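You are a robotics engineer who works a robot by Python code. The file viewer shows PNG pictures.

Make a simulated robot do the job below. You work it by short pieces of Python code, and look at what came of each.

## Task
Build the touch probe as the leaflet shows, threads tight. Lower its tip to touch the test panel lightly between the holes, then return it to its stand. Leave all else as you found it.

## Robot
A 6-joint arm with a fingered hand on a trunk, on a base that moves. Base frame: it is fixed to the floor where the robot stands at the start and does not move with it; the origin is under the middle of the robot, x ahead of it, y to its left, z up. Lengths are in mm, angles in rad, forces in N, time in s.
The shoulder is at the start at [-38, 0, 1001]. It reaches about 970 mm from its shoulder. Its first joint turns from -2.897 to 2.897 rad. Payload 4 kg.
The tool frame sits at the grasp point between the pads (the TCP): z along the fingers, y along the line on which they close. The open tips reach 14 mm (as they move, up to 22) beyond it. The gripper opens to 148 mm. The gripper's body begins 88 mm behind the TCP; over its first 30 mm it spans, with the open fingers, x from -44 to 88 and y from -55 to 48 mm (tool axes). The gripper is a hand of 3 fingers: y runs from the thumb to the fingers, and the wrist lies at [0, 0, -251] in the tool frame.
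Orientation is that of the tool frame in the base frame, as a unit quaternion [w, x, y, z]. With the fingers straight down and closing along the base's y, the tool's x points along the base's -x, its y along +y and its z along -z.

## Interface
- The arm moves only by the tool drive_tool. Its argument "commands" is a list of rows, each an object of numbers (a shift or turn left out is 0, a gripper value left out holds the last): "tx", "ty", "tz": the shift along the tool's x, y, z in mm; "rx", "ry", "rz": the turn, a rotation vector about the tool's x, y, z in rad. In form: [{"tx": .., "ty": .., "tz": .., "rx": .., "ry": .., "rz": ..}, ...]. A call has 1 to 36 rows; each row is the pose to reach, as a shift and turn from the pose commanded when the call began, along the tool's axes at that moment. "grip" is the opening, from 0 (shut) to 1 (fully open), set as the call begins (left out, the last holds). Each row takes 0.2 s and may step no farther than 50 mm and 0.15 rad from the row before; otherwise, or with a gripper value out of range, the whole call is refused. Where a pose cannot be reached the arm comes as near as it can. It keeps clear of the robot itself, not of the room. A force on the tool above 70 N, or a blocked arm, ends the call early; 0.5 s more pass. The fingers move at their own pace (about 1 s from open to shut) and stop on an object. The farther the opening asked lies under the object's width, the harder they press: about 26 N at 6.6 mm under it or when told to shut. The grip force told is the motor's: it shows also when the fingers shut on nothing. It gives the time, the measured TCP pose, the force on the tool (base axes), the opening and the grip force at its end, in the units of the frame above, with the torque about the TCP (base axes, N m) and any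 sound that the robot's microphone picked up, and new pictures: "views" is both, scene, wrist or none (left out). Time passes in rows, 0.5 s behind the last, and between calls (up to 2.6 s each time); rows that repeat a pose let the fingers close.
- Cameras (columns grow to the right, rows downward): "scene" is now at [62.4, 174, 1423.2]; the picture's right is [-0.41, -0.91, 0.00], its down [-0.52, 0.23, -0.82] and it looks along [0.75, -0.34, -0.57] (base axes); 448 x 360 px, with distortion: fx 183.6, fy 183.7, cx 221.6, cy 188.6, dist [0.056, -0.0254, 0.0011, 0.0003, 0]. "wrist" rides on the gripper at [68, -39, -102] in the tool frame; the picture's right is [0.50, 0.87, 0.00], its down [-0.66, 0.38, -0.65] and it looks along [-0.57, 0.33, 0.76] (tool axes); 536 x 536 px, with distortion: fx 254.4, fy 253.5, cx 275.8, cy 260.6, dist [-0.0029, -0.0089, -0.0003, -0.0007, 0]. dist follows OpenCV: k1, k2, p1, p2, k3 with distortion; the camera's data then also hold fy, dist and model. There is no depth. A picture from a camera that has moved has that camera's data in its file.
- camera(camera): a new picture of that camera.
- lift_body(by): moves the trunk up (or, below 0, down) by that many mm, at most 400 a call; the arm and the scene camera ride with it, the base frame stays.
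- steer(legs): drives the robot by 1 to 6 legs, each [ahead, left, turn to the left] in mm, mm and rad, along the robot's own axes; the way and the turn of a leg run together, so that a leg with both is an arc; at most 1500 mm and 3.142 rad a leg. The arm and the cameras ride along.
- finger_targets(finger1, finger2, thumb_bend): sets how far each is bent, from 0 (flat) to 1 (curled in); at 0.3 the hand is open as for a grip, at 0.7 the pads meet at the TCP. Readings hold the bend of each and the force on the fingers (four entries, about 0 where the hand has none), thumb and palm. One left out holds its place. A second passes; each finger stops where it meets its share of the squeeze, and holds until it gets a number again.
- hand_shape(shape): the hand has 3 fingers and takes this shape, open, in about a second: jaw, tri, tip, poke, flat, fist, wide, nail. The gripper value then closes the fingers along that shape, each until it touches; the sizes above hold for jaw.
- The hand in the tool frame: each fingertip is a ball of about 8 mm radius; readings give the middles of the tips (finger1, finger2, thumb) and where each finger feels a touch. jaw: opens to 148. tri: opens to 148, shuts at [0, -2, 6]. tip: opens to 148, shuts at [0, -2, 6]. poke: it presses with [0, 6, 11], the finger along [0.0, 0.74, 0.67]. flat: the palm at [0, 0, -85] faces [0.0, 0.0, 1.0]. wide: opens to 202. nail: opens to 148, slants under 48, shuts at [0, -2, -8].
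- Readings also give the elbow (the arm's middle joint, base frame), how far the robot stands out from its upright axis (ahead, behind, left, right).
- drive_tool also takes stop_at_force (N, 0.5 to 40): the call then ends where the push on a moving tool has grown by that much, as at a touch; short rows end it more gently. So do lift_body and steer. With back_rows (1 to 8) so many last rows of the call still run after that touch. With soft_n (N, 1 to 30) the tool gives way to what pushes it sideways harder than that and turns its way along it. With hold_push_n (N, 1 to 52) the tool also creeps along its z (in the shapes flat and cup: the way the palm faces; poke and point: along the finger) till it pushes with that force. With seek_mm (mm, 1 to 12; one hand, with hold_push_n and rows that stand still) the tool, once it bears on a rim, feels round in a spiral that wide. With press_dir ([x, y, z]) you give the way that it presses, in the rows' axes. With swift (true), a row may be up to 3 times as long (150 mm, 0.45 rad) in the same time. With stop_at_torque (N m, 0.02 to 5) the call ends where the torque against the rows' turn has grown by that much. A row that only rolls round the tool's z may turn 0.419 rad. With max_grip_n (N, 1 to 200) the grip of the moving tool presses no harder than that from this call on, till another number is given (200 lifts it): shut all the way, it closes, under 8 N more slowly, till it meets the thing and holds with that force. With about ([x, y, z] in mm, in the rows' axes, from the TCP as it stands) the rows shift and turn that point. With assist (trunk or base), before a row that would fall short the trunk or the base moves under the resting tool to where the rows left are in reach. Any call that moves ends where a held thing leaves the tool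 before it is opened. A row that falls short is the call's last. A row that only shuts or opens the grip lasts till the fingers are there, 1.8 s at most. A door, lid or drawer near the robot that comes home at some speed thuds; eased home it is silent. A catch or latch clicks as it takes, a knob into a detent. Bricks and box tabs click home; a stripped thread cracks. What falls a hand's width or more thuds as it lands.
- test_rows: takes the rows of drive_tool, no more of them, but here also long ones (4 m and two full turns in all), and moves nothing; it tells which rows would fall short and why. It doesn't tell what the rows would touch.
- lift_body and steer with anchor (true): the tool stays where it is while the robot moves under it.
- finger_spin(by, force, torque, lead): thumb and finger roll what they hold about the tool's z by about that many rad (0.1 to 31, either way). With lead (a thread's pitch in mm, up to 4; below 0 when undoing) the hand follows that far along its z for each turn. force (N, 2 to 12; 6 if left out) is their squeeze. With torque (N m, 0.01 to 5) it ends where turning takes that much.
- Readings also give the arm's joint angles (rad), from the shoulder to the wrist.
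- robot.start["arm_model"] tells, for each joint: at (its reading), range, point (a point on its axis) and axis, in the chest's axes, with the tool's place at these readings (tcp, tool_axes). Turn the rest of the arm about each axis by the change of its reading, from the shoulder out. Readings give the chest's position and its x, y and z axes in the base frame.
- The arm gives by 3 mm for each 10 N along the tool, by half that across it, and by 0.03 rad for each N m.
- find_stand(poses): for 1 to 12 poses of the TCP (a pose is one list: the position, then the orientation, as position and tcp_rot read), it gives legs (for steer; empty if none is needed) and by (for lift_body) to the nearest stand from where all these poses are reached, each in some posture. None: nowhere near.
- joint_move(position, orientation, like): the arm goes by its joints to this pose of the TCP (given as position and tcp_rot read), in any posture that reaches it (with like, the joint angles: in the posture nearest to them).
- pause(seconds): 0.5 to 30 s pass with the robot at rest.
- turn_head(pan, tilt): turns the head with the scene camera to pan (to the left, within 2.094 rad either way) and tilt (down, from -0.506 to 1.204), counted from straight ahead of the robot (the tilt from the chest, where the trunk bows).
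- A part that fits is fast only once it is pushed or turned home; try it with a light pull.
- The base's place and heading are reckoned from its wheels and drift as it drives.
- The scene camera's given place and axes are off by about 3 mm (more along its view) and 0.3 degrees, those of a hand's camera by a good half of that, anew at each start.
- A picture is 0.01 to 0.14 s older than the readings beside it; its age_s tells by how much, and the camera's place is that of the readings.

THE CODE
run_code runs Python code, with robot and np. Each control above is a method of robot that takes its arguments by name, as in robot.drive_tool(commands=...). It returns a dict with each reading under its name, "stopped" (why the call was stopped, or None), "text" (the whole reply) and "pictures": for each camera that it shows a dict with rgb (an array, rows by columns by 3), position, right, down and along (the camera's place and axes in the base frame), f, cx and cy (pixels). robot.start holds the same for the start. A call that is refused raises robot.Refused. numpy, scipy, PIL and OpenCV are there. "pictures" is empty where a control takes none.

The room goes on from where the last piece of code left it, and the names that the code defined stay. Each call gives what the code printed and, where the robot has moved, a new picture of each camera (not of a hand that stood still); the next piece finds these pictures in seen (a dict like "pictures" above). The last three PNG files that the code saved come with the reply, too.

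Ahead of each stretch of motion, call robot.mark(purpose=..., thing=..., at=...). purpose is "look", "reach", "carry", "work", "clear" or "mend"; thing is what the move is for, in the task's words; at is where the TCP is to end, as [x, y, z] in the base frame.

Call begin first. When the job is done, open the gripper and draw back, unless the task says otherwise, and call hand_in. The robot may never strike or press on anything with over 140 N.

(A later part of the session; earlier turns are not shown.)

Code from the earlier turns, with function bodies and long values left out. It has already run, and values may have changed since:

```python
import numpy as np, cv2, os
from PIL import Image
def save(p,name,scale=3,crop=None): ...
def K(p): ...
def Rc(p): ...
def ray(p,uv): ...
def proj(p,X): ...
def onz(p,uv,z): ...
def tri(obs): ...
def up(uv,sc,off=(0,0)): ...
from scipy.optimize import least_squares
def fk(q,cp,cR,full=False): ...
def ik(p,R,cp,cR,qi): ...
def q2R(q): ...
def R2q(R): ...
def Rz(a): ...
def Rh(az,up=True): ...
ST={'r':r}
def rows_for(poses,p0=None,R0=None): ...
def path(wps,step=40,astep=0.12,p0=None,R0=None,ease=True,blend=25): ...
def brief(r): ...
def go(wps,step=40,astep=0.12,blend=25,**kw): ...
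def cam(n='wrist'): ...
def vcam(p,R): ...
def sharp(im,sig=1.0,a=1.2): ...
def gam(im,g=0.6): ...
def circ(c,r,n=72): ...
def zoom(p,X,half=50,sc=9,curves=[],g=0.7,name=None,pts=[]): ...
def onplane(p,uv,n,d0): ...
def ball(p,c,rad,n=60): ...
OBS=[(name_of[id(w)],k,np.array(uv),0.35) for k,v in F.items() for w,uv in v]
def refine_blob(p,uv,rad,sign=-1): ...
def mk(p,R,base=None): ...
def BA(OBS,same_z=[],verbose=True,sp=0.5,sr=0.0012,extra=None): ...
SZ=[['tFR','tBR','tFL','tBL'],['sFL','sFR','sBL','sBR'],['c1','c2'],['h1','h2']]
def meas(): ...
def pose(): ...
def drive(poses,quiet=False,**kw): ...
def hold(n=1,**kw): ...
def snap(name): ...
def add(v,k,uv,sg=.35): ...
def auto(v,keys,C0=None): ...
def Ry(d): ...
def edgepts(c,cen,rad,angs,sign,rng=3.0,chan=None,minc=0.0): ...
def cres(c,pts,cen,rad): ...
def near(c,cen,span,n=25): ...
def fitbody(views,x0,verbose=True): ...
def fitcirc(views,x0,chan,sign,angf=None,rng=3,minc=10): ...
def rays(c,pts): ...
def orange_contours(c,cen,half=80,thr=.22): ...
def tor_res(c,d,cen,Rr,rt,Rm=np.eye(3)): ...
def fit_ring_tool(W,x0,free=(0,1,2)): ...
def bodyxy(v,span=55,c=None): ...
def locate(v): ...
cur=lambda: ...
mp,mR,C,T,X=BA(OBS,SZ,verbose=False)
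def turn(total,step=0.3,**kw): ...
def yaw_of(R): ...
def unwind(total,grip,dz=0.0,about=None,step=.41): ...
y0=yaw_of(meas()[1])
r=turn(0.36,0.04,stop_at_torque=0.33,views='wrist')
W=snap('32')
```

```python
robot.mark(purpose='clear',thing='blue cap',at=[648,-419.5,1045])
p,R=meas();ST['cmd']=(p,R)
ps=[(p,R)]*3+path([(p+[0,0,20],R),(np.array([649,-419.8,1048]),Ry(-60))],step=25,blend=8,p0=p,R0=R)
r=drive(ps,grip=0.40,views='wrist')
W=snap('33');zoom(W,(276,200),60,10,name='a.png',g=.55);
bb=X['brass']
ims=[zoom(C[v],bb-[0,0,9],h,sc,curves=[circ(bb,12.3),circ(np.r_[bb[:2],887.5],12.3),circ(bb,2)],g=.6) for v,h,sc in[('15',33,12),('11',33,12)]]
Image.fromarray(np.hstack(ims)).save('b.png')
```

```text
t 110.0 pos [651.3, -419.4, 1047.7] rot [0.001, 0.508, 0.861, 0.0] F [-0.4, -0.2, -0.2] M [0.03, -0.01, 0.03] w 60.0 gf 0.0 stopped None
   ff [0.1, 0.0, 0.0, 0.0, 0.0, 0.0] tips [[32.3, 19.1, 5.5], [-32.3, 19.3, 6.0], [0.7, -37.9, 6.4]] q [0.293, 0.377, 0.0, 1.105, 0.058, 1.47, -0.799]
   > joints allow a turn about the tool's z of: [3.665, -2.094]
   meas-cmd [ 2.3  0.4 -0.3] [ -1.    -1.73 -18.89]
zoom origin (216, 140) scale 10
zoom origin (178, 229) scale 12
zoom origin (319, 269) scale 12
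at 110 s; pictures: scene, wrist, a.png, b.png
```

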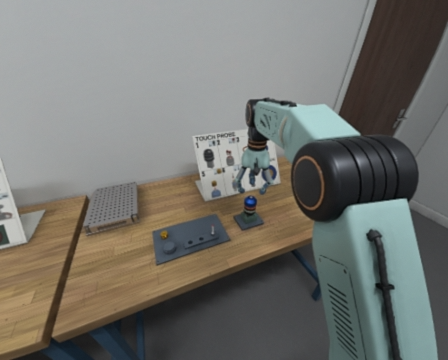

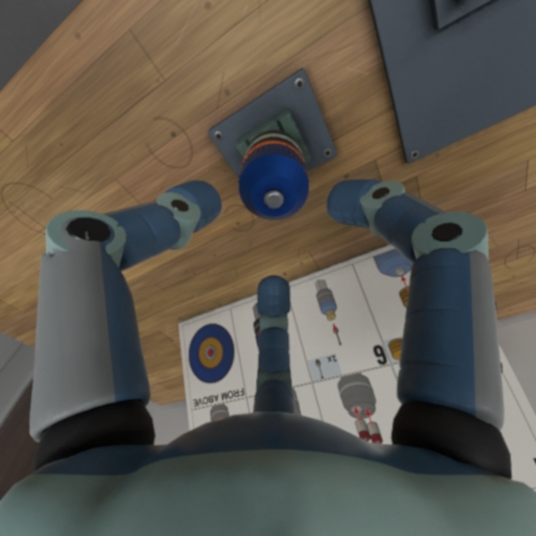

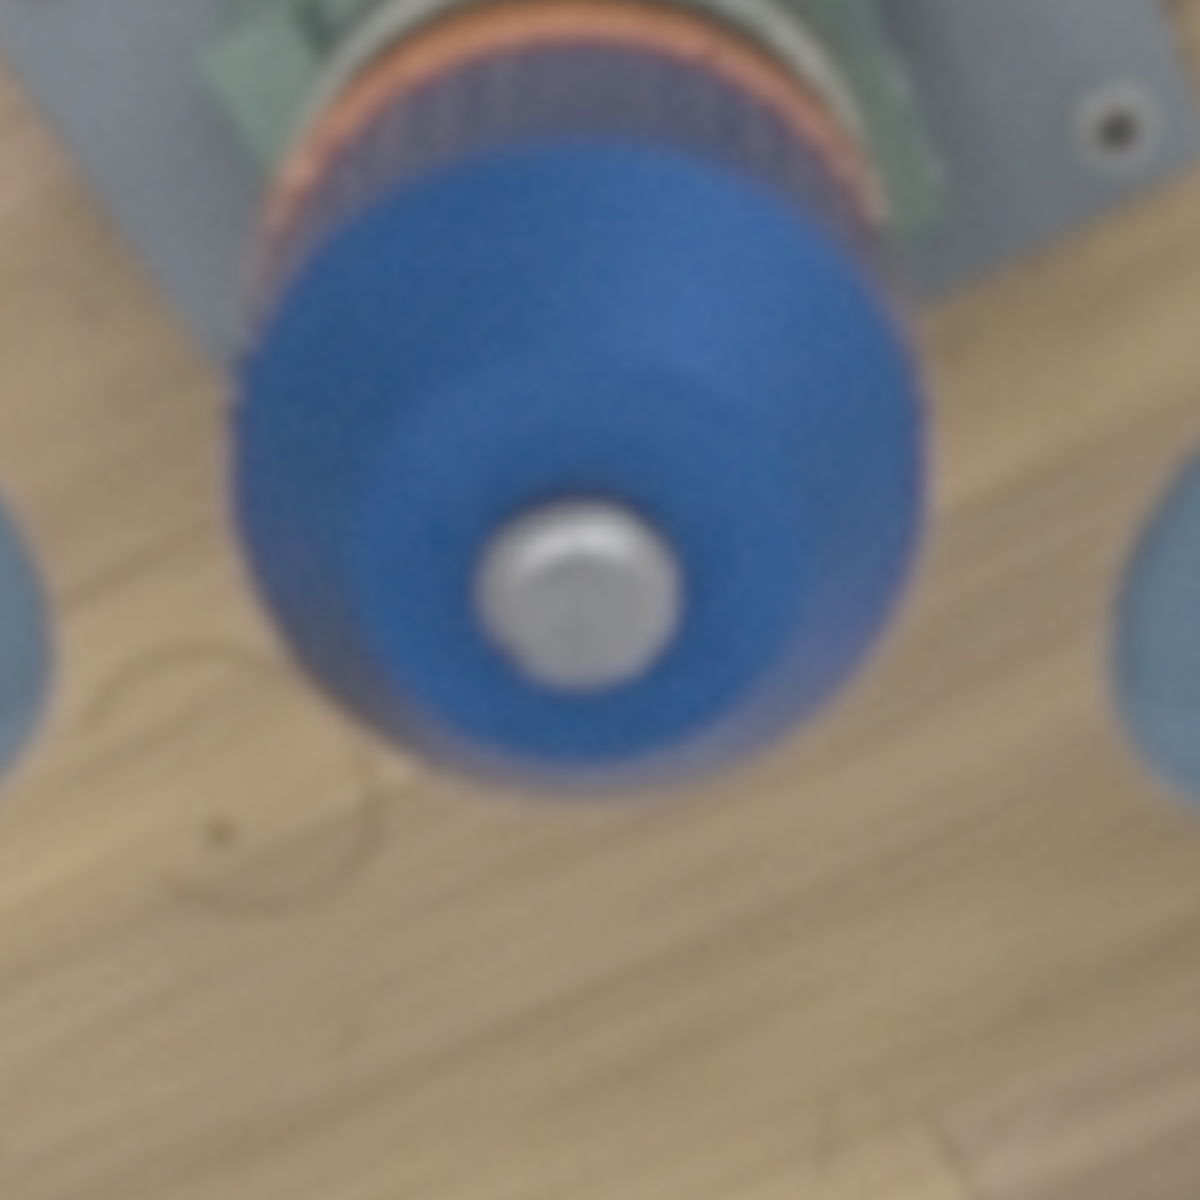

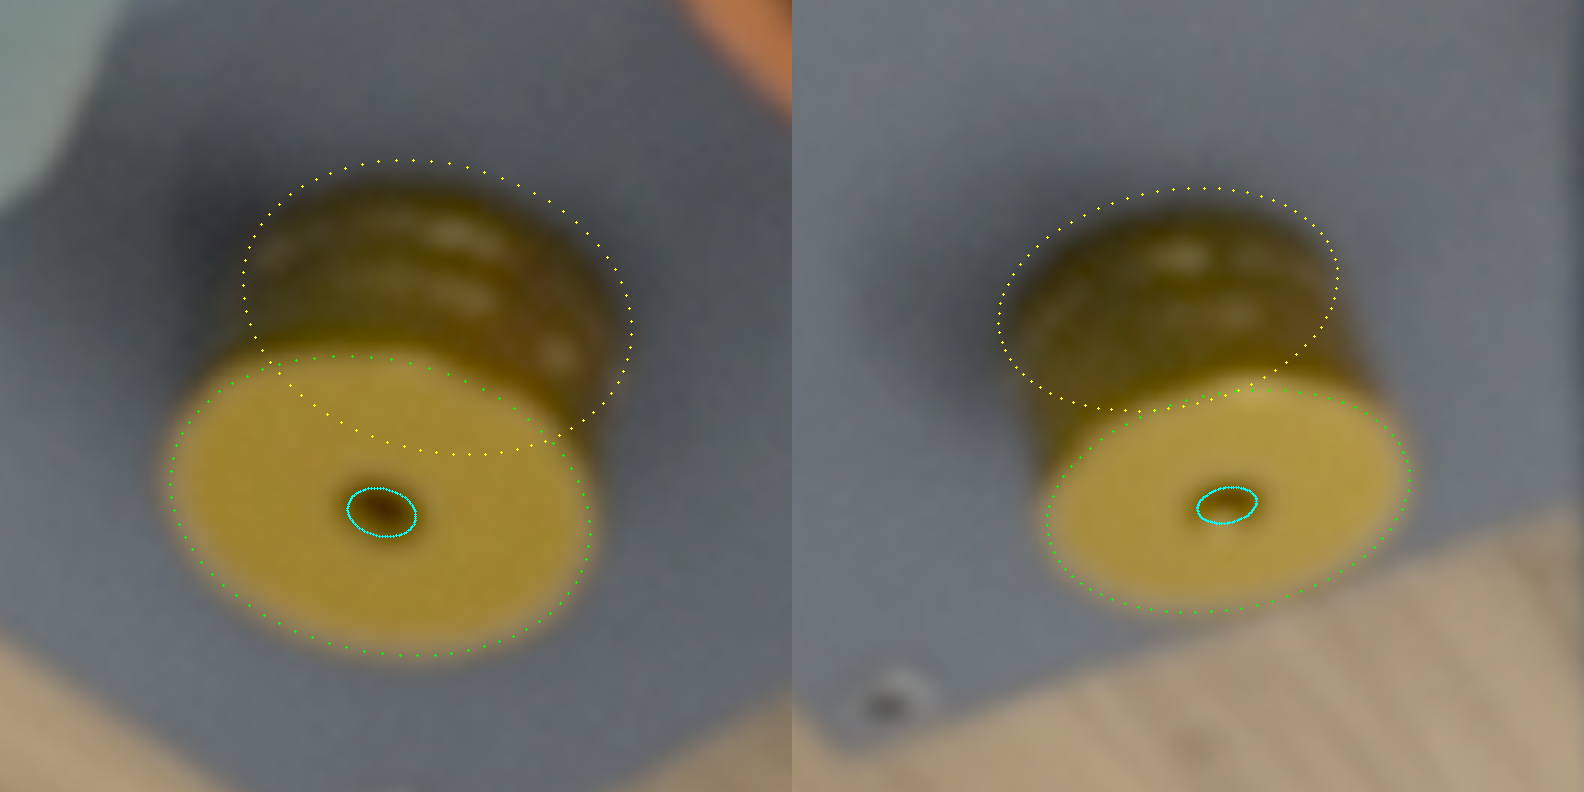

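```python
auto('33',['sFR','sFL','sBL','tBR']);add('33','stub',up((578,615),10,(216,140)),.5)
p,R=locate('33') if False else (None,None)
OBS.pop()
p,R=locate('33');print('body',bodyxy('33'),[onz(C['33'],up((578,615),10,(216,140)),z) for z in(1003,1005,1007)])
robot.mark(purpose='reach',thing='brass module',at=[699.1,-91.5,905.5])
ST['cmd']=(0.7*p+0.3*pose()[0],Rz(-0.015)@Ry(-60))
bb=X['brass']
ps=path([([692,-140,1035],Ry(-28)),(np.r_[bb[:2],1000],Ry(-24)),(np.r_[bb[:2],938],Ry(-24))],step=38,blend=18)
ps+=[(np.r_[bb[:2],z],Ry(-24)) for z in(931,928)]
r=drive(ps,grip=0.27,views='wrist')
W=snap('34');save(W,'b.png',2)
zoom(W,(276,215),50,12,name='a.png',g=.6,curves=[circ(bb,12.5)]);
```

```text
33 sFR [218.19 136.21] [-0.41 -0.38]
33 sFL [299.18  83.81] [-0.29 -0.8 ]
33 sBL [327.23 152.7 ] [-0.4  -0.52]
33 tBR [414.47 154.33] [-0.39 -0.14]
located 33 [ 650.8  -420.34 1048.15] cost 1.1404942883554696
body [ 648.81 -419.92] [array([ 650.7 , -420.95, 1003.  ]), array([ 649.8 , -420.39, 1005.  ]), array([ 648.9 , -419.84, 1007.  ])]
t 113.1 pos [699.6, -92.7, 927.6] rot [-0.001, 0.21, 0.978, 0.001] F [-0.3, -0.3, -0.1] M [0.0, 0.01, -0.02] w 39.7 gf 0.0 stopped None
   ff [0.0, 0.0, 0.1, 0.0, 0.1, 0.0] tips [[23.0, 14.7, 6.6], [-23.2, 13.5, 6.2], [0.0, -26.6, 6.1]] q [-0.307, 0.604, 0.0, 1.056, -0.059, 1.295, -0.829]
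   > joints allow a turn about the tool's z of: [3.84, -2.094]
   meas-cmd [ 0.92 -1.15 -0.4 ] [ 2.37  1.54 -4.15]
zoom origin (226, 165) scale 12
at 113 s; pictures: scene, wrist, b.png, a.png
```

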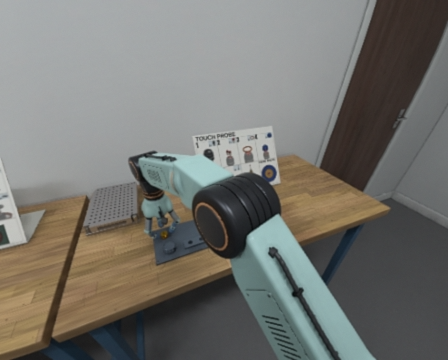

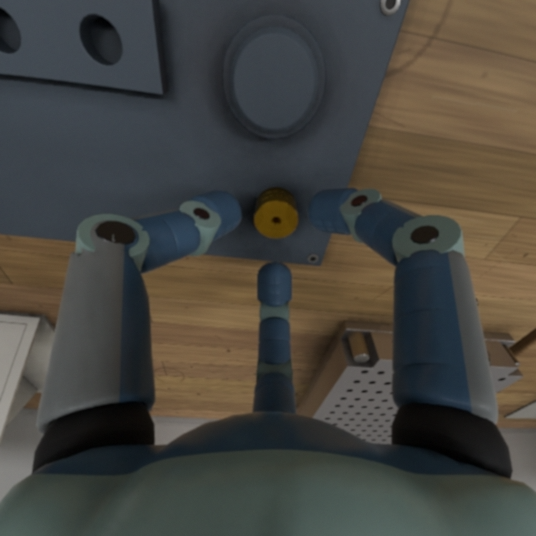

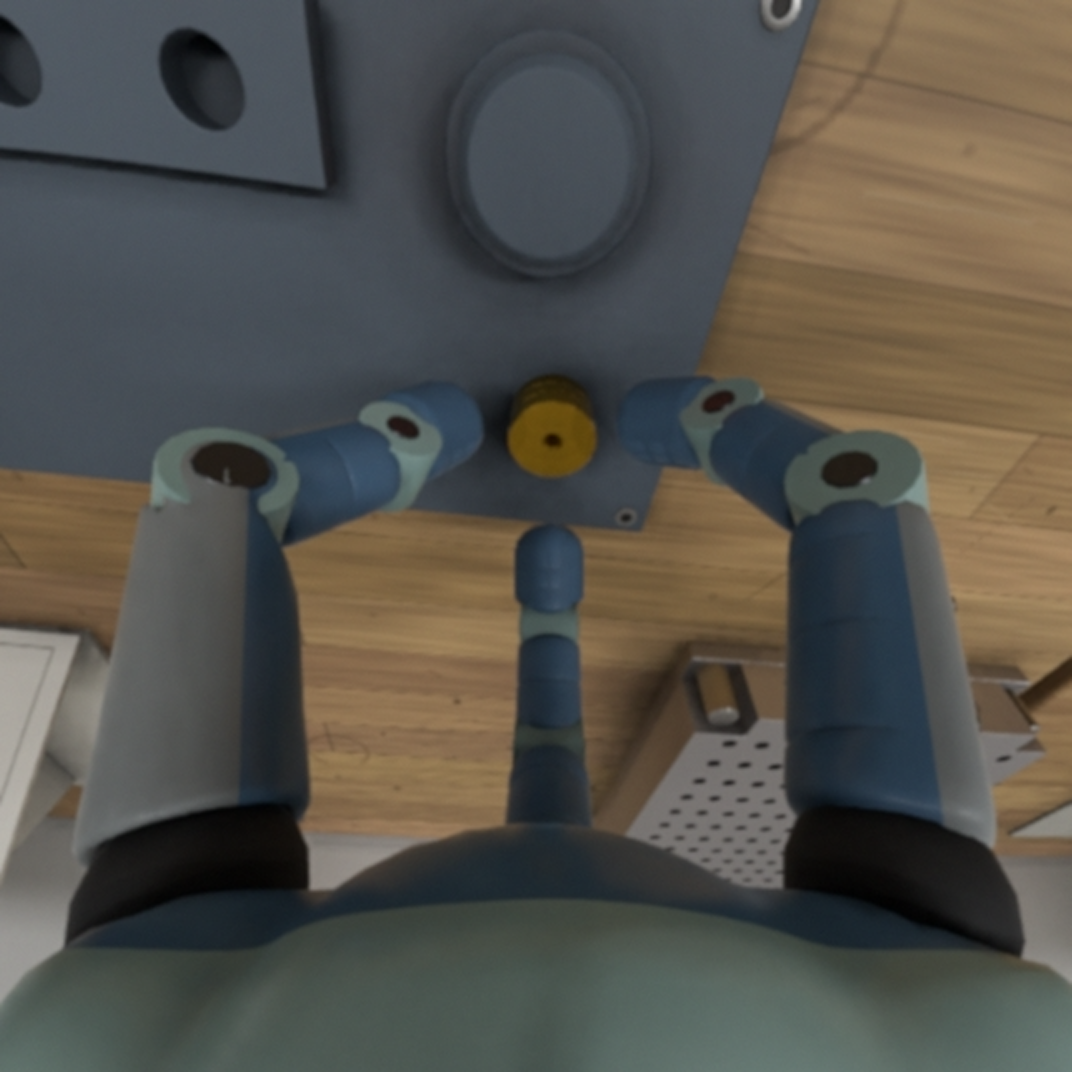

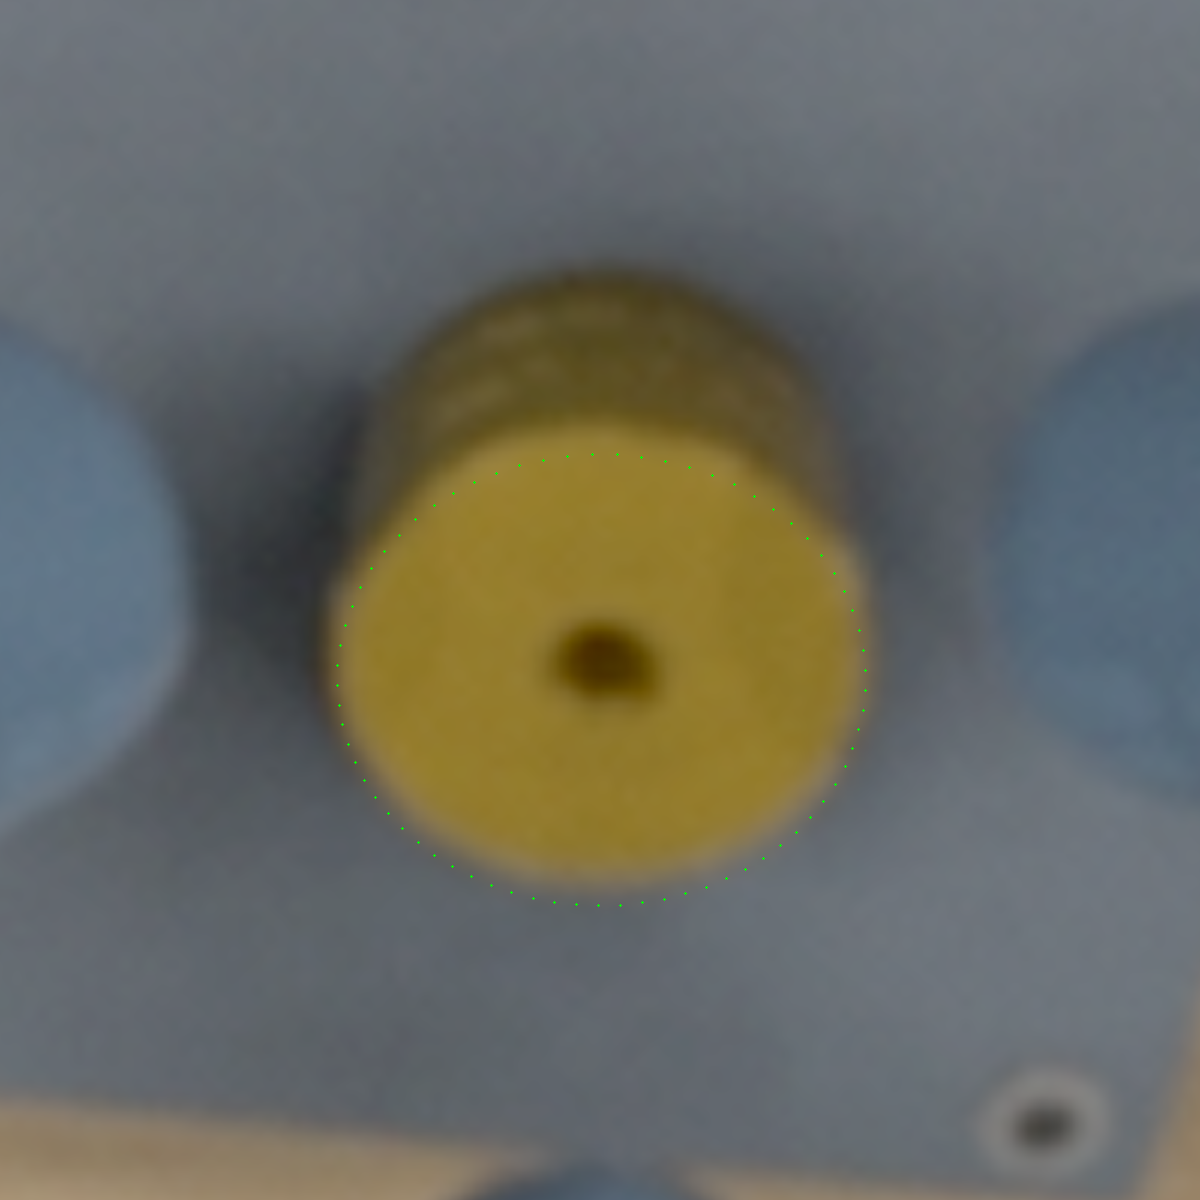

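```python
add('34','brass',up((603,665),12,(226,165)));add('34','tBL',up((1045,1127),12,(226,165)));add('34','tFL',up((781,8),2),.6);add('34','h1',up((203,79),2),.6)
mp,mR,C,T,X=BA(OBS,SZ,verbose=False);TCm=mk(mp,mR);print(mp,T['34'][0],X['brass'])
est=0.65*T['34'][0]+0.35*pose()[0];ST['cmd']=(est,Ry(-24))
g=np.r_[X['brass'][:2]+[-0.7,0],X['brass'][2]+0.7]
r=go([(g,Ry(-24))],step=10,stop_at_force=4)
if not r['stopped']:
    r=hold(1,grip=0,max_grip_n=14,views='wrist')
W=snap('35');zoom(W,(276,240),50,12,name='a.png',g=.6);
```

```text
[  67.47  -38.22 -102.02] [698.69 -92.45 928.35] [698.65 -91.21 905.96]
t 114.4 pos [699.0, -91.7, 905.3] rot [-0.001, 0.21, 0.978, 0.0] F [-1.0, 0.0, -0.2] M [0.0, 0.0, 0.03] w 39.7 gf 0.1 stopped None
   ff [0.0, 0.0, 0.0, 0.1, 0.1, 0.0] tips [[23.0, 14.7, 6.6], [-23.2, 13.5, 6.2], [0.0, -26.6, 6.1]] q [-0.305, 0.618, 0.0, 1.094, -0.061, 1.243, -0.827]
   > joints allow a turn about the tool's z of: [3.84, -2.094]
   meas-cmd [ 1.05 -0.49 -1.36] [ 0.42  1.96 -4.15]
t 115.7 pos [699.1, -91.6, 905.2] rot [-0.001, 0.21, 0.978, 0.001] F [0.5, -0.3, 0.0] M [0.0, 0.02, 0.01] w 22.4 gf 13.7 stopped None
   ff [9.1, 9.0, 0.0, 0.0, 8.5, 0.0] tips [[15.6, 9.3, 4.9], [-15.1, 7.7, 4.9], [-0.4, -16.9, 5.0]] q [-0.305, 0.618, 0.0, 1.094, -0.059, 1.241, -0.827]
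   > mean force: [0.02, 0.01, 0.19]
   > touch: [[12.4, 7.3, 6.1], [-10.2, 6.1, 6.4], [-0.6, -12.9, 4.8]]
   > joints allow a turn about the tool's z of: [3.84, -2.094]
   meas-cmd [ 1.15 -0.39 -1.46] [ 2.37  1.54 -4.15]
zoom origin (226, 190) scale 12
at 116 s; pictures: scene, wrist, a.png
```

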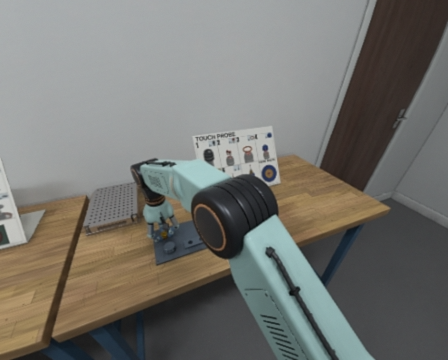

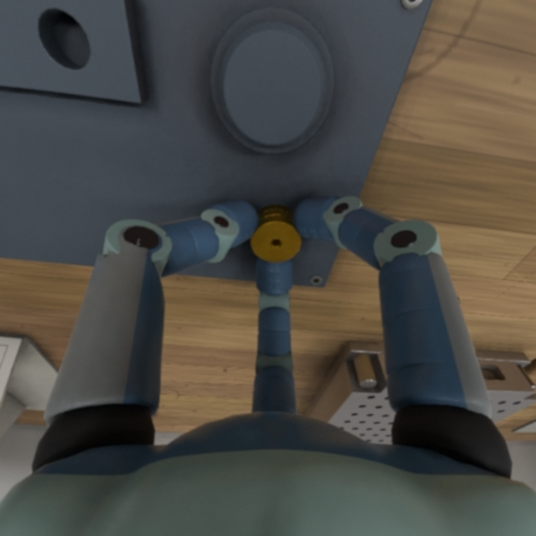

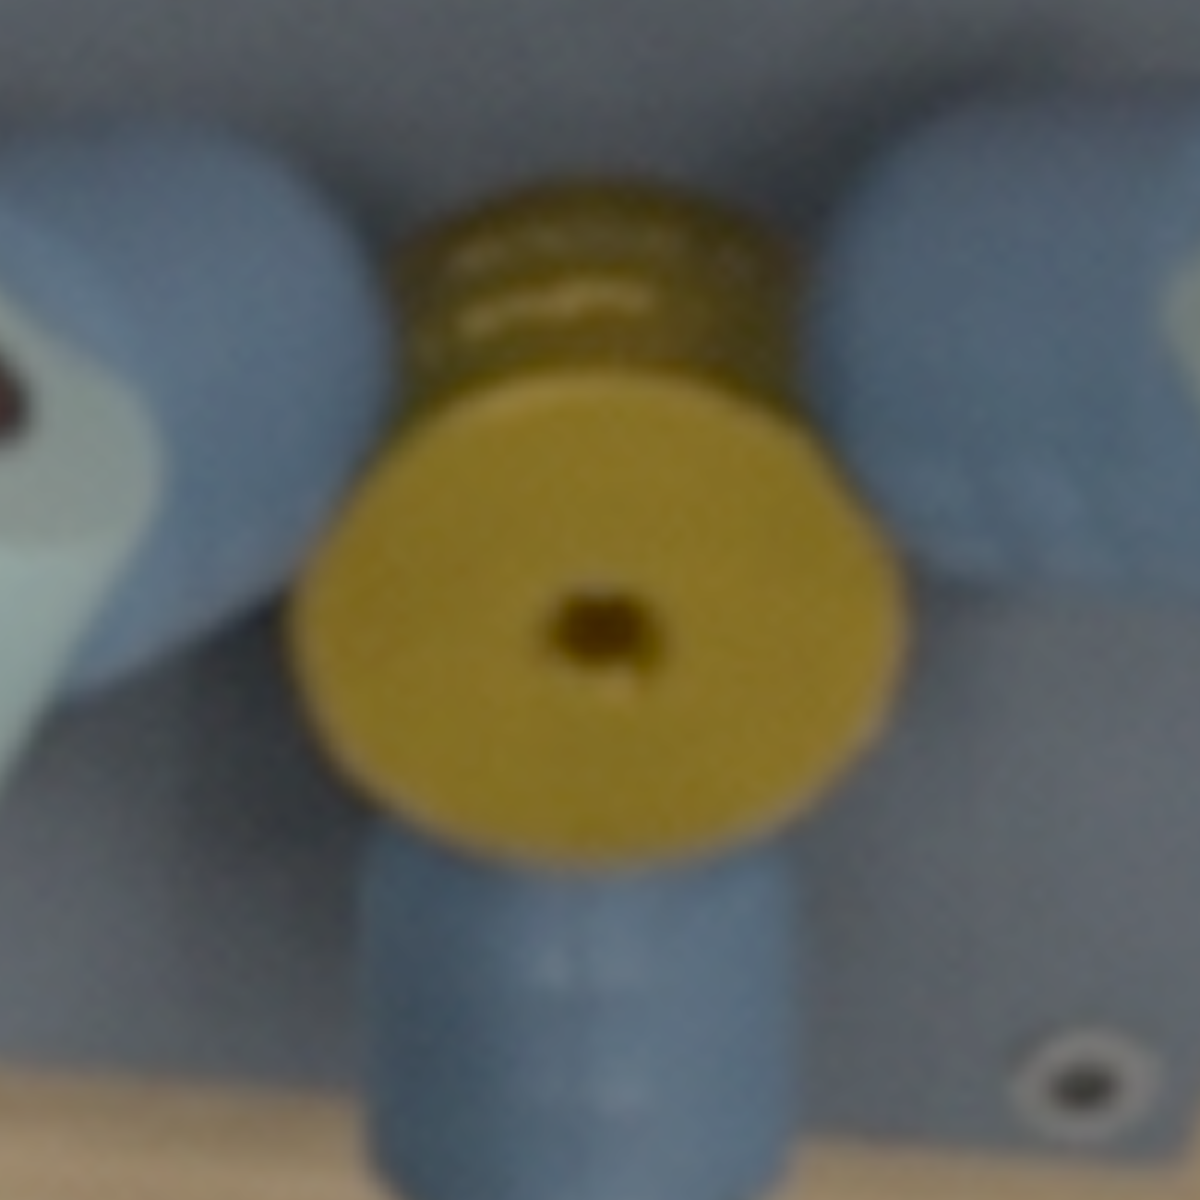

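```python
robot.mark(purpose='carry',thing='brass module',at=[649.2,-420,1020])
ST['cmd']=(np.array([698.6,-91.6,905.8]),Ry(-24));p=pose()[0]
ps=[(p+[0,0,dz],Ry(-24)) for dz in(5,18)]
tg=np.array([649.4,-420.3])
ps+=path([(p+[0,0,90],Ry(-24)),([658,-350,1068],Ry(35)),(np.r_[tg,1066],Ry(52)),(np.r_[tg,1042],Ry(52))],step=36,astep=.14,blend=18,p0=ps[-1][0],R0=Ry(-24))
ps+=[(np.r_[tg,z],Ry(52)) for z in(1036,1032,1030)]
r=drive(ps,views='wrist')
W=snap('36');save(W,'b.png',2);zoom(W,(276,215),70,9,name='a.png',g=.55);
```

```text
t 119.7 pos [650.0, -419.4, 1030.3] rot [-0.001, -0.435, 0.9, 0.003] F [0.2, -0.3, 0.1] M [-0.01, -0.01, 0.02] w 22.4 gf 13.4 stopped None
   ff [12.6, 12.2, 0.0, 0.0, 11.3, 0.1] tips [[15.6, 9.3, 4.9], [-14.2, 7.5, 5.1], [-0.4, -16.9, 5.0]] q [0.293, 0.377, 0.0, 1.159, 0.059, 1.422, -2.768]
   > touch: [[10.6, 6.8, 5.8], [-10.4, 6.1, 5.9], [-0.2, -11.0, 6.0]]
   > joints allow a turn about the tool's z of: [5.76, -0.175]
   meas-cmd [0.6 0.9 0.3] [ 4.52  4.43 -7.12]
zoom origin (206, 145) scale 9
at 120 s; pictures: scene, wrist, b.png, a.png
```

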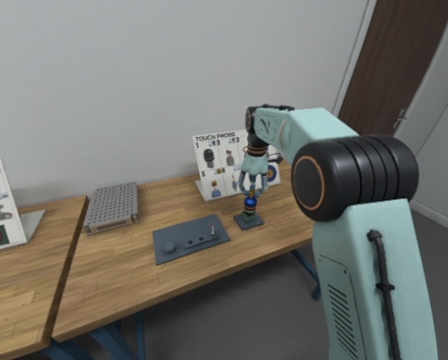

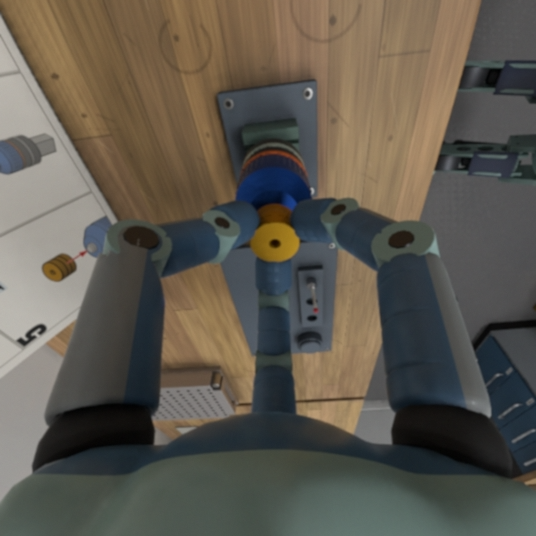

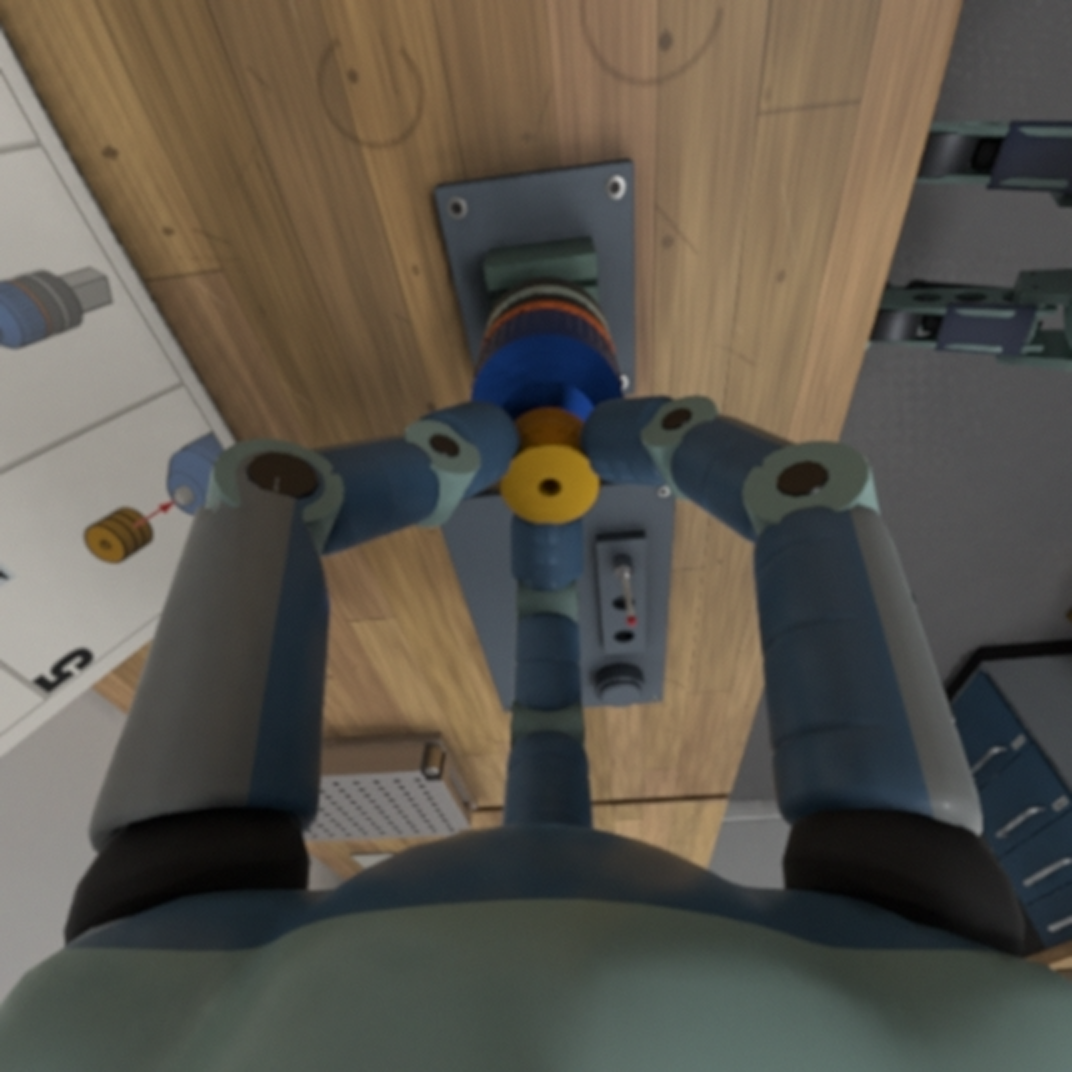

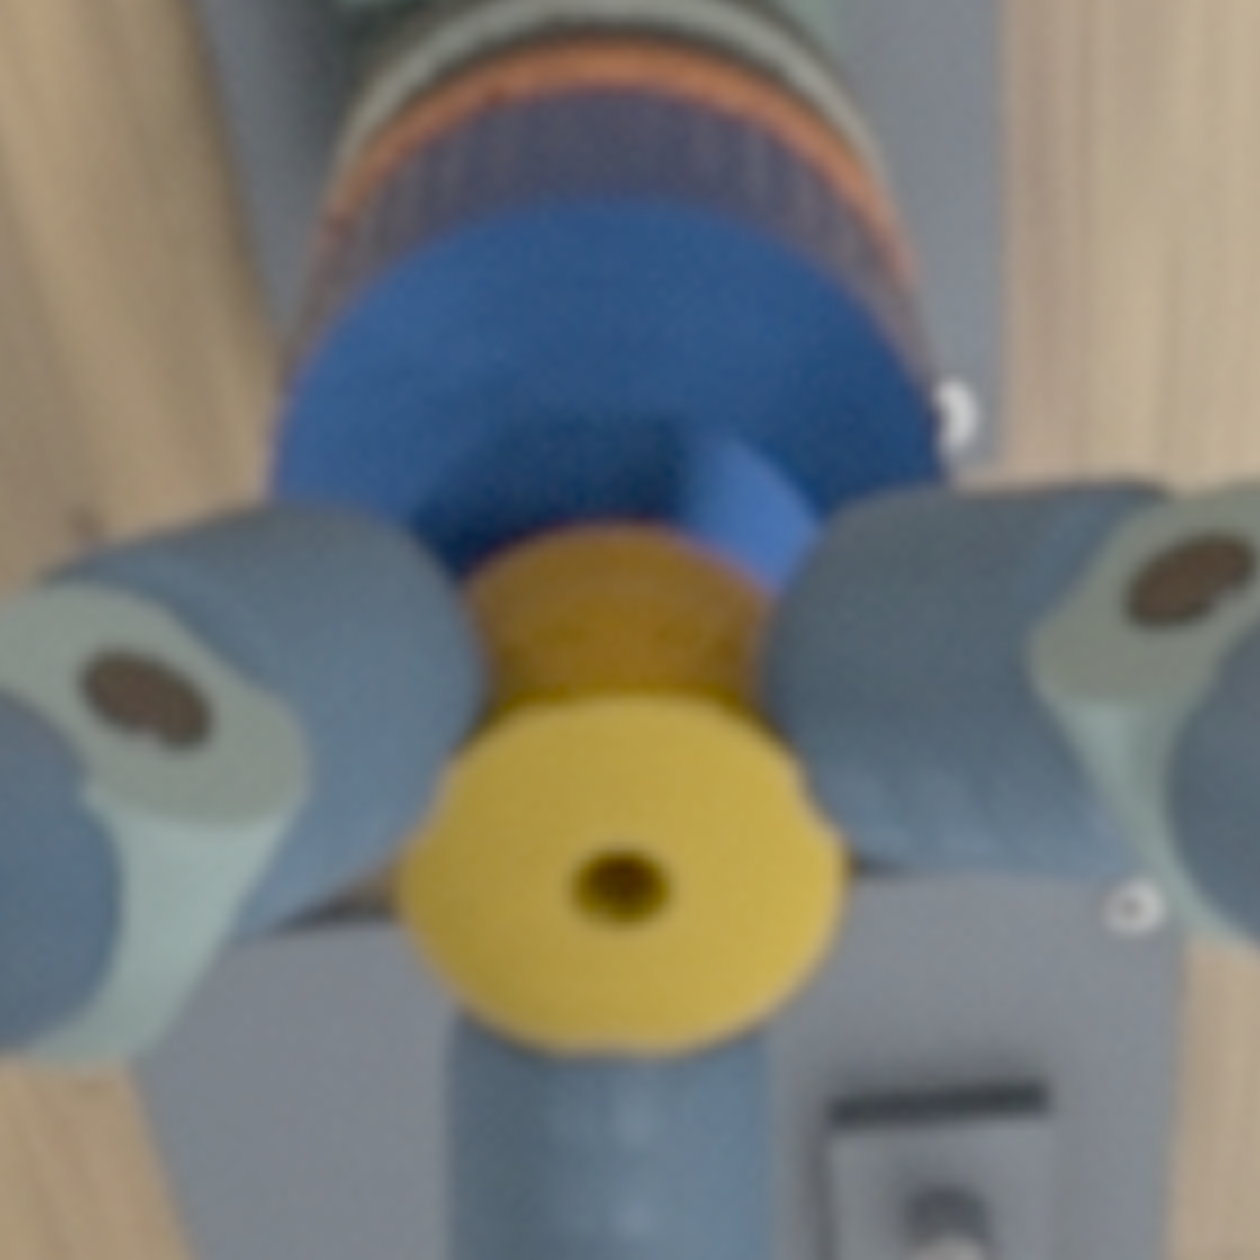

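```python
o36=(206,145)
auto('36',['sFR','sBR']);add('36','tFR',up((1132,909),9,o36));add('36','ball',up((632,620),2))
p,R=locate('36');print('body',bodyxy('36'))
def capxy(v,z=991.8,rad=23.2,span=50):
    c=C[v];x=np.array([649.2,-420.])
    for it in range(3):
        E=edgepts(c,np.r_[x,z],rad,near(c,np.r_[x,z],span),-1,3,[-1,0,1])
        so=least_squares(lambda x:cres(c,E,np.r_[x,z],rad),x,loss='soft_l1',f_scale=.2);x=so.x
    return x,len(E)
for z in(991,992,993): print(z,capxy('36',z),capxy('33',z))
for uv,z,rr in[((620,888),0.0,0),((622,522),18,12.5)]:
    e=onz(TCm,up(uv,9,o36),z)-rr*np.array([.866,-.5,0]);print(z,e,p+R@e)
```

```text
36 sFR [306.8   93.43] [-1.27 -1.38]
36 sBR [227.79 103.67] [-0.82 -1.29]
located 36 [ 648.72 -419.42 1030.39] cost 4.728828470077016
body [ 648.86 -419.96]
991 (array([ 648.86, -420.28]), 25) (array([ 648.49, -419.43]), 25)
992 (array([ 648.81, -420.64]), 25) (array([ 648.22, -419.27]), 25)
993 (array([ 648.75, -420.99]), 25) (array([ 647.96, -419.12]), 25)
0.0 [0.49 0.17 0.  ] [ 648.28 -419.7  1030.39]
18 [ 0.99  0.03 18.  ] [ 648.01 -420.13 1012.39]
at 120 s; pictures: none, as the robot has not moved
```

```python
ST['cmd']=(p.copy(),Ry(52));q=p+[0.4,-0.2,0]
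ps=[(np.r_[q[:2],z],Ry(52)) for z in [1029,1027,1026,1025,1024,1023,1022,1021,1020,1019,1018,1017,1016]]
r=drive(ps,stop_at_force=5,soft_n=1.5,views='wrist')
W=snap('37');auto('37',['sFR','sBR']);p,R=locate('37');print('cap',capxy('37'))
zoom(W,(276,215),70,9,name='a.png',g=.55);
```

```text
t 123.0 pos [649.2, -418.9, 1018.2] rot [0.0, -0.435, 0.9, 0.002] F [0.3, 0.4, 0.8] M [-0.01, 0.01, 0.0] w 22.7 gf 13.7 stopped stopped in row 13: the force on the tool changed by as much as was asked; the commanded pose now lies on the row's line, as far along as the tool got
   ff [12.5, 12.8, 0.1, 0.0, 11.8, 0.0] tips [[14.6, 7.8, 5.0], [-14.9, 6.8, 5.7], [-0.4, -16.9, 5.0]] q [0.29, 0.379, 0.0, 1.189, 0.059, 1.389, -2.766]
   > touch: [[11.3, 5.4, 5.7], [-10.4, 5.4, 5.3], [-0.2, -11.3, 6.5]]
   > joints allow a turn about the tool's z of: [5.76, -0.175]
   > heard: snap
   > stopped in row 13: the force on the tool changed by as much as was asked; the commanded pose now lies on the row's line, as far along as the tool got
   meas-cmd [0. 0. 0.] [0. 0. 0.]
37 sFR [309.11  95.41] [1.52 0.82]
37 sBR [226.16 106.23] [2.05 1.02]
located 37 [ 648.77 -419.04 1017.82] cost 1.0219293375290723
cap (array([ 648.4 , -420.65]), 25)
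zoom origin (206, 145) scale 9
at 123 s; pictures: scene, wrist, a.png
```

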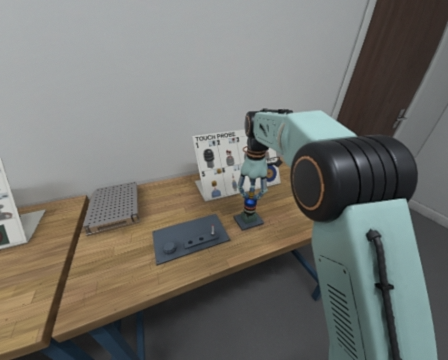

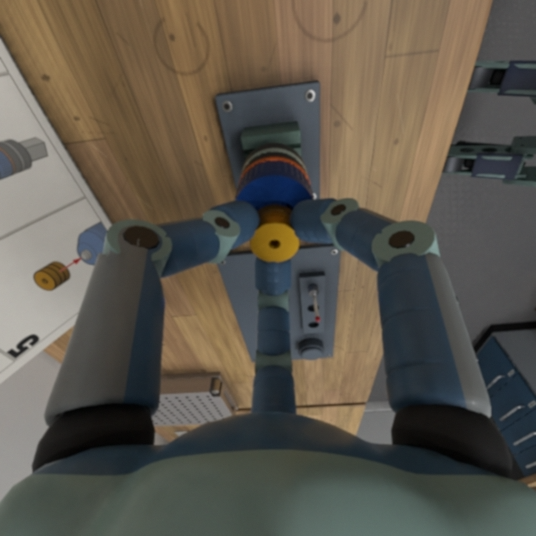

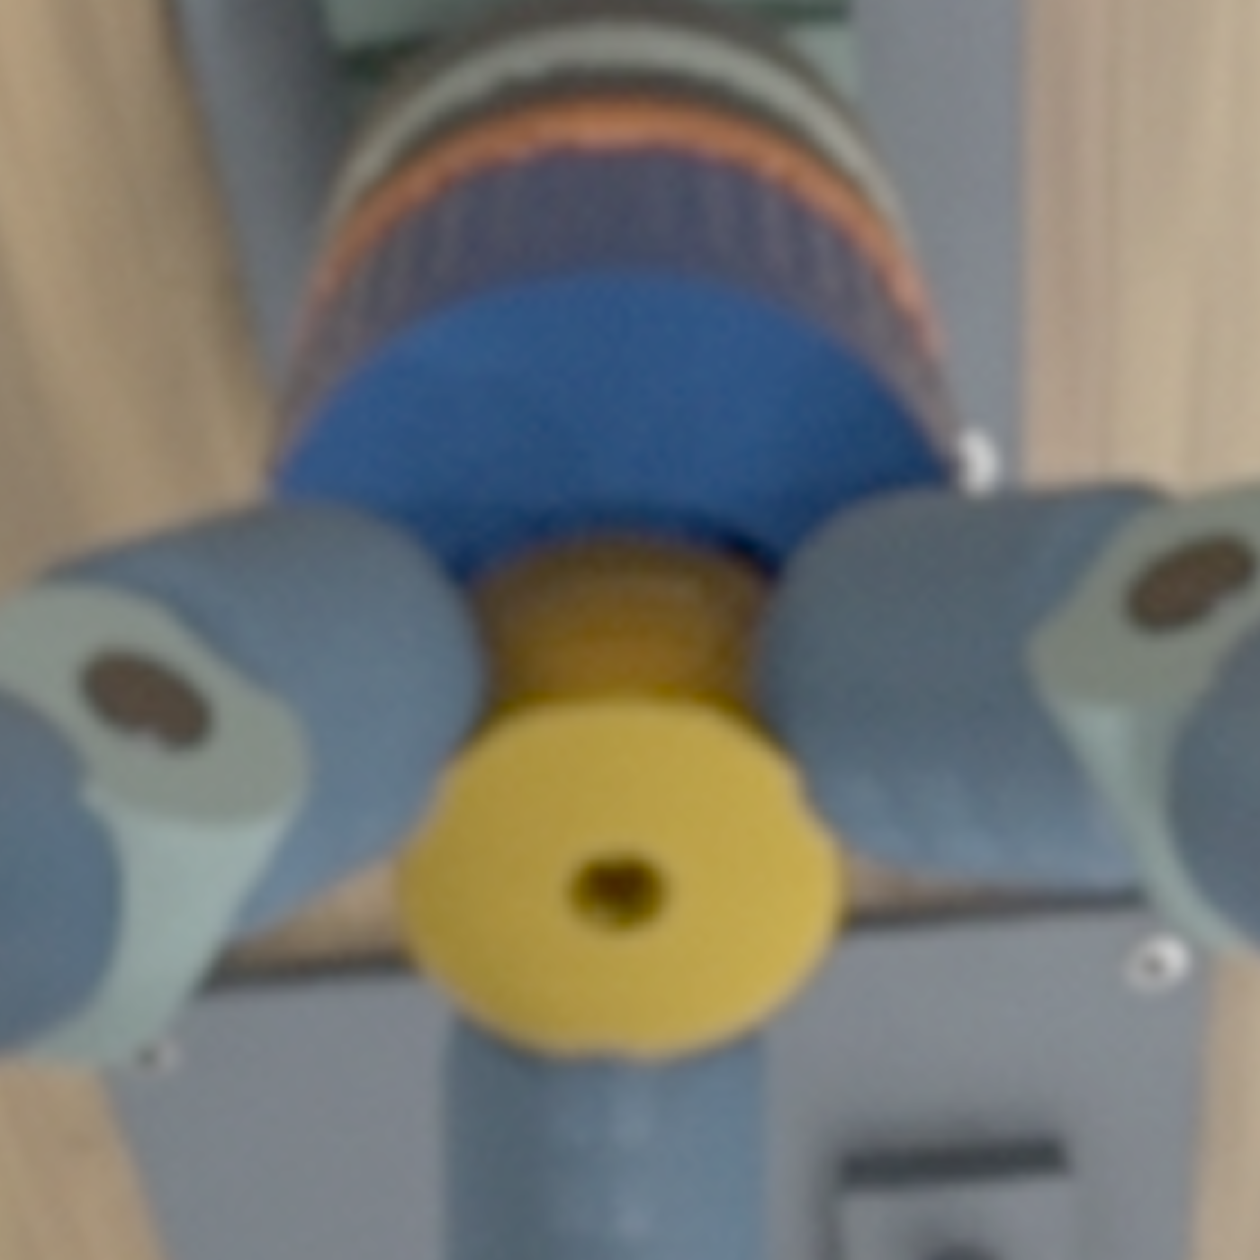

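```python
robot.mark(purpose='work',thing='brass module (light pull)',at=[648.8,-419,1020.5])
ST['cmd']=(p.copy(),Ry(52));p37=p.copy()
r=drive([(p37+[0,0,dz],Ry(52)) for dz in(1.5,3,3,3,3)],stop_at_force=5,views='wrist')
W=snap('38');auto('38',['sFR','sBR']);p,R=locate('38');print('cap',capxy('38'),capxy('38',991.8+p[2]-p37[2]))
zoom(W,(276,215),70,9,name='a.png',g=.55);
```

```text
t 124.1 pos [650.6, -420.0, 1018.7] rot [-0.001, -0.435, 0.9, 0.003] F [0.6, 0.0, -4.0] M [-0.01, 0.02, 0.0] w 22.7 gf 14.6 stopped None
   ff [11.8, 11.7, 0.1, 0.1, 10.4, 0.0] tips [[14.6, 7.8, 5.0], [-14.6, 8.5, 5.0], [-0.4, -16.9, 5.0]] q [0.291, 0.382, 0.0, 1.18, 0.059, 1.395, -2.766]
   > mean force: [-0.1, -0.13, -3.21]
   > touch: [[10.9, 5.7, 6.3], [-10.4, 4.6, 6.9], [0.5, -12.1, 6.2]]
   > joints allow a turn about the tool's z of: [5.76, -0.175]
   meas-cmd [ 1.83 -0.96 -2.12] [ 4.52  4.43 -7.12]
38 sFR [310.22  95.66] [ 1.72 -0.7 ]
38 sBR [227.71 106.46] [ 1.39 -0.7 ]
located 38 [ 650.11 -419.75 1019.42] cost 0.5090540664467511
cap (array([ 649.58, -420.98]), 25) (array([ 649.49, -421.59]), 25)
zoom origin (206, 145) scale 9
at 124 s; pictures: scene, wrist, a.png
```

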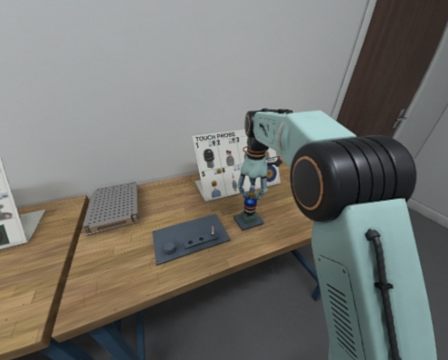

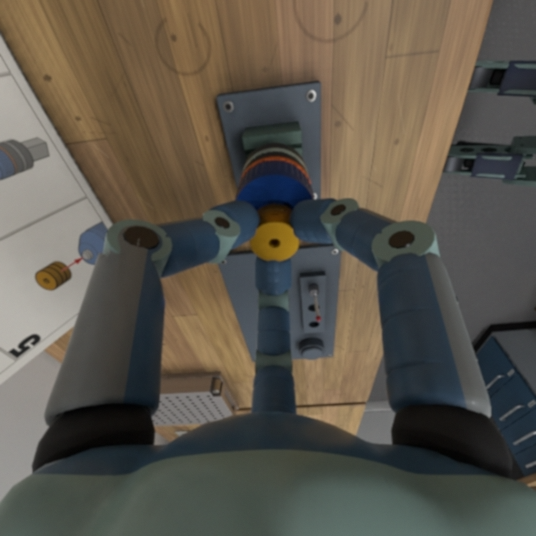

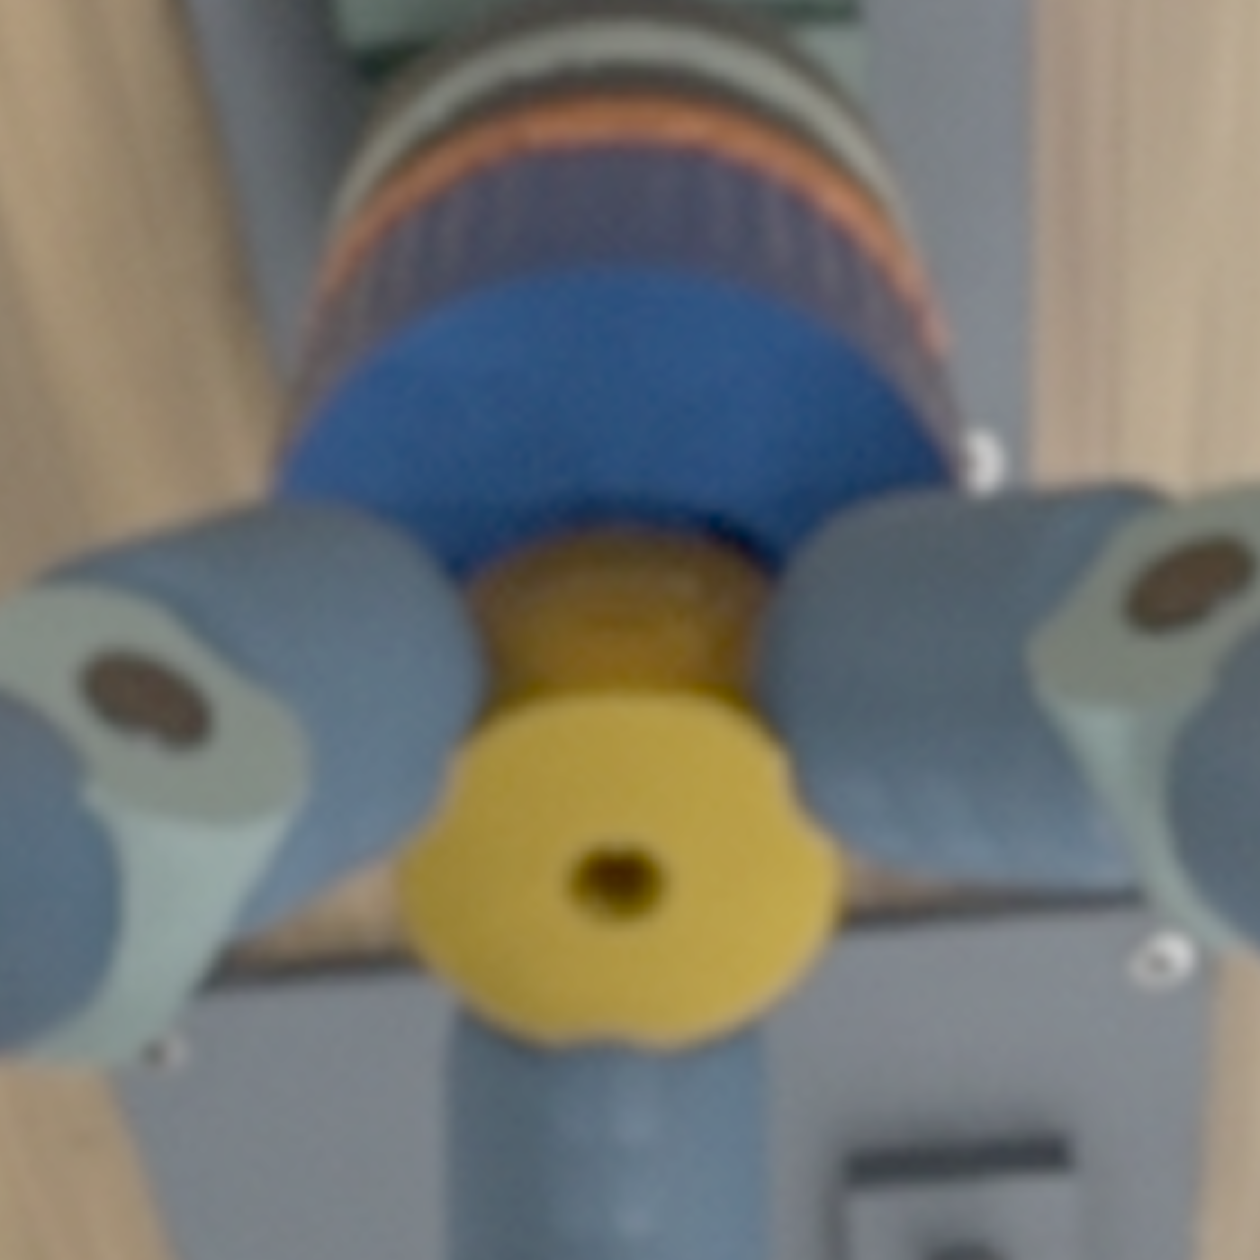

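```python
robot.mark(purpose='clear',thing='brass module',at=[649,-419.7,1055])
p,R=pose()
ps=[(p-[0,0,2],R)]*2+path([(p+[0,0,35],R)],step=22,p0=p-[0,0,2],R0=R)
r=drive(ps,grip=0.27,views='wrist')
W=snap('39');zoom(W,(276,200),50,12,name='a.png',g=.55);
b=X['ball'];print(b)
cur=[circ(np.r_[b[:2],896],6.5,40),circ(np.r_[b[:2],906],6.5,40),circ(np.r_[b[:2],910],2,20)]
ims=[zoom(C[v],np.r_[b[:2],905],h,sc,curves=cur,g=.6) for v,h,sc in[('4',30,13),('24',30,13),('8',30,13),('25',30,13),('5',30,13),('11',30,13)]]
Image.fromarray(np.vstack([np.hstack(ims[:3]),np.hstack(ims[3:])])).resize((1755,1170)).save('b.png')
```

```text
t 125.5 pos [648.7, -422.2, 1054.7] rot [0.0, -0.435, 0.9, 0.002] F [-0.7, 0.3, -0.4] M [-0.01, 0.0, 0.02] w 38.4 gf 0.1 stopped None
   ff [0.0, 0.0, 0.0, 0.0, 0.0, 0.1] tips [[24.8, 13.2, 6.0], [-24.2, 14.8, 5.6], [-0.6, -28.4, 5.2]] q [0.298, 0.377, 0.0, 1.086, 0.059, 1.494, -2.768]
   > joints allow a turn about the tool's z of: [5.76, -0.175]
   meas-cmd [-0.07 -3.16 -1.12] [ 3.6   1.75 -7.12]
zoom origin (226, 150) scale 12
[ 624.49 -253.43  947.95]
zoom origin (70, 60) scale 13
zoom origin (240, 91) scale 13
zoom origin (456, 108) scale 13
zoom origin (282, 264) scale 13
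zoom origin (5, 84) scale 13
zoom origin (328, -6) scale 13
at 126 s; pictures: scene, wrist, a.png, b.png
```

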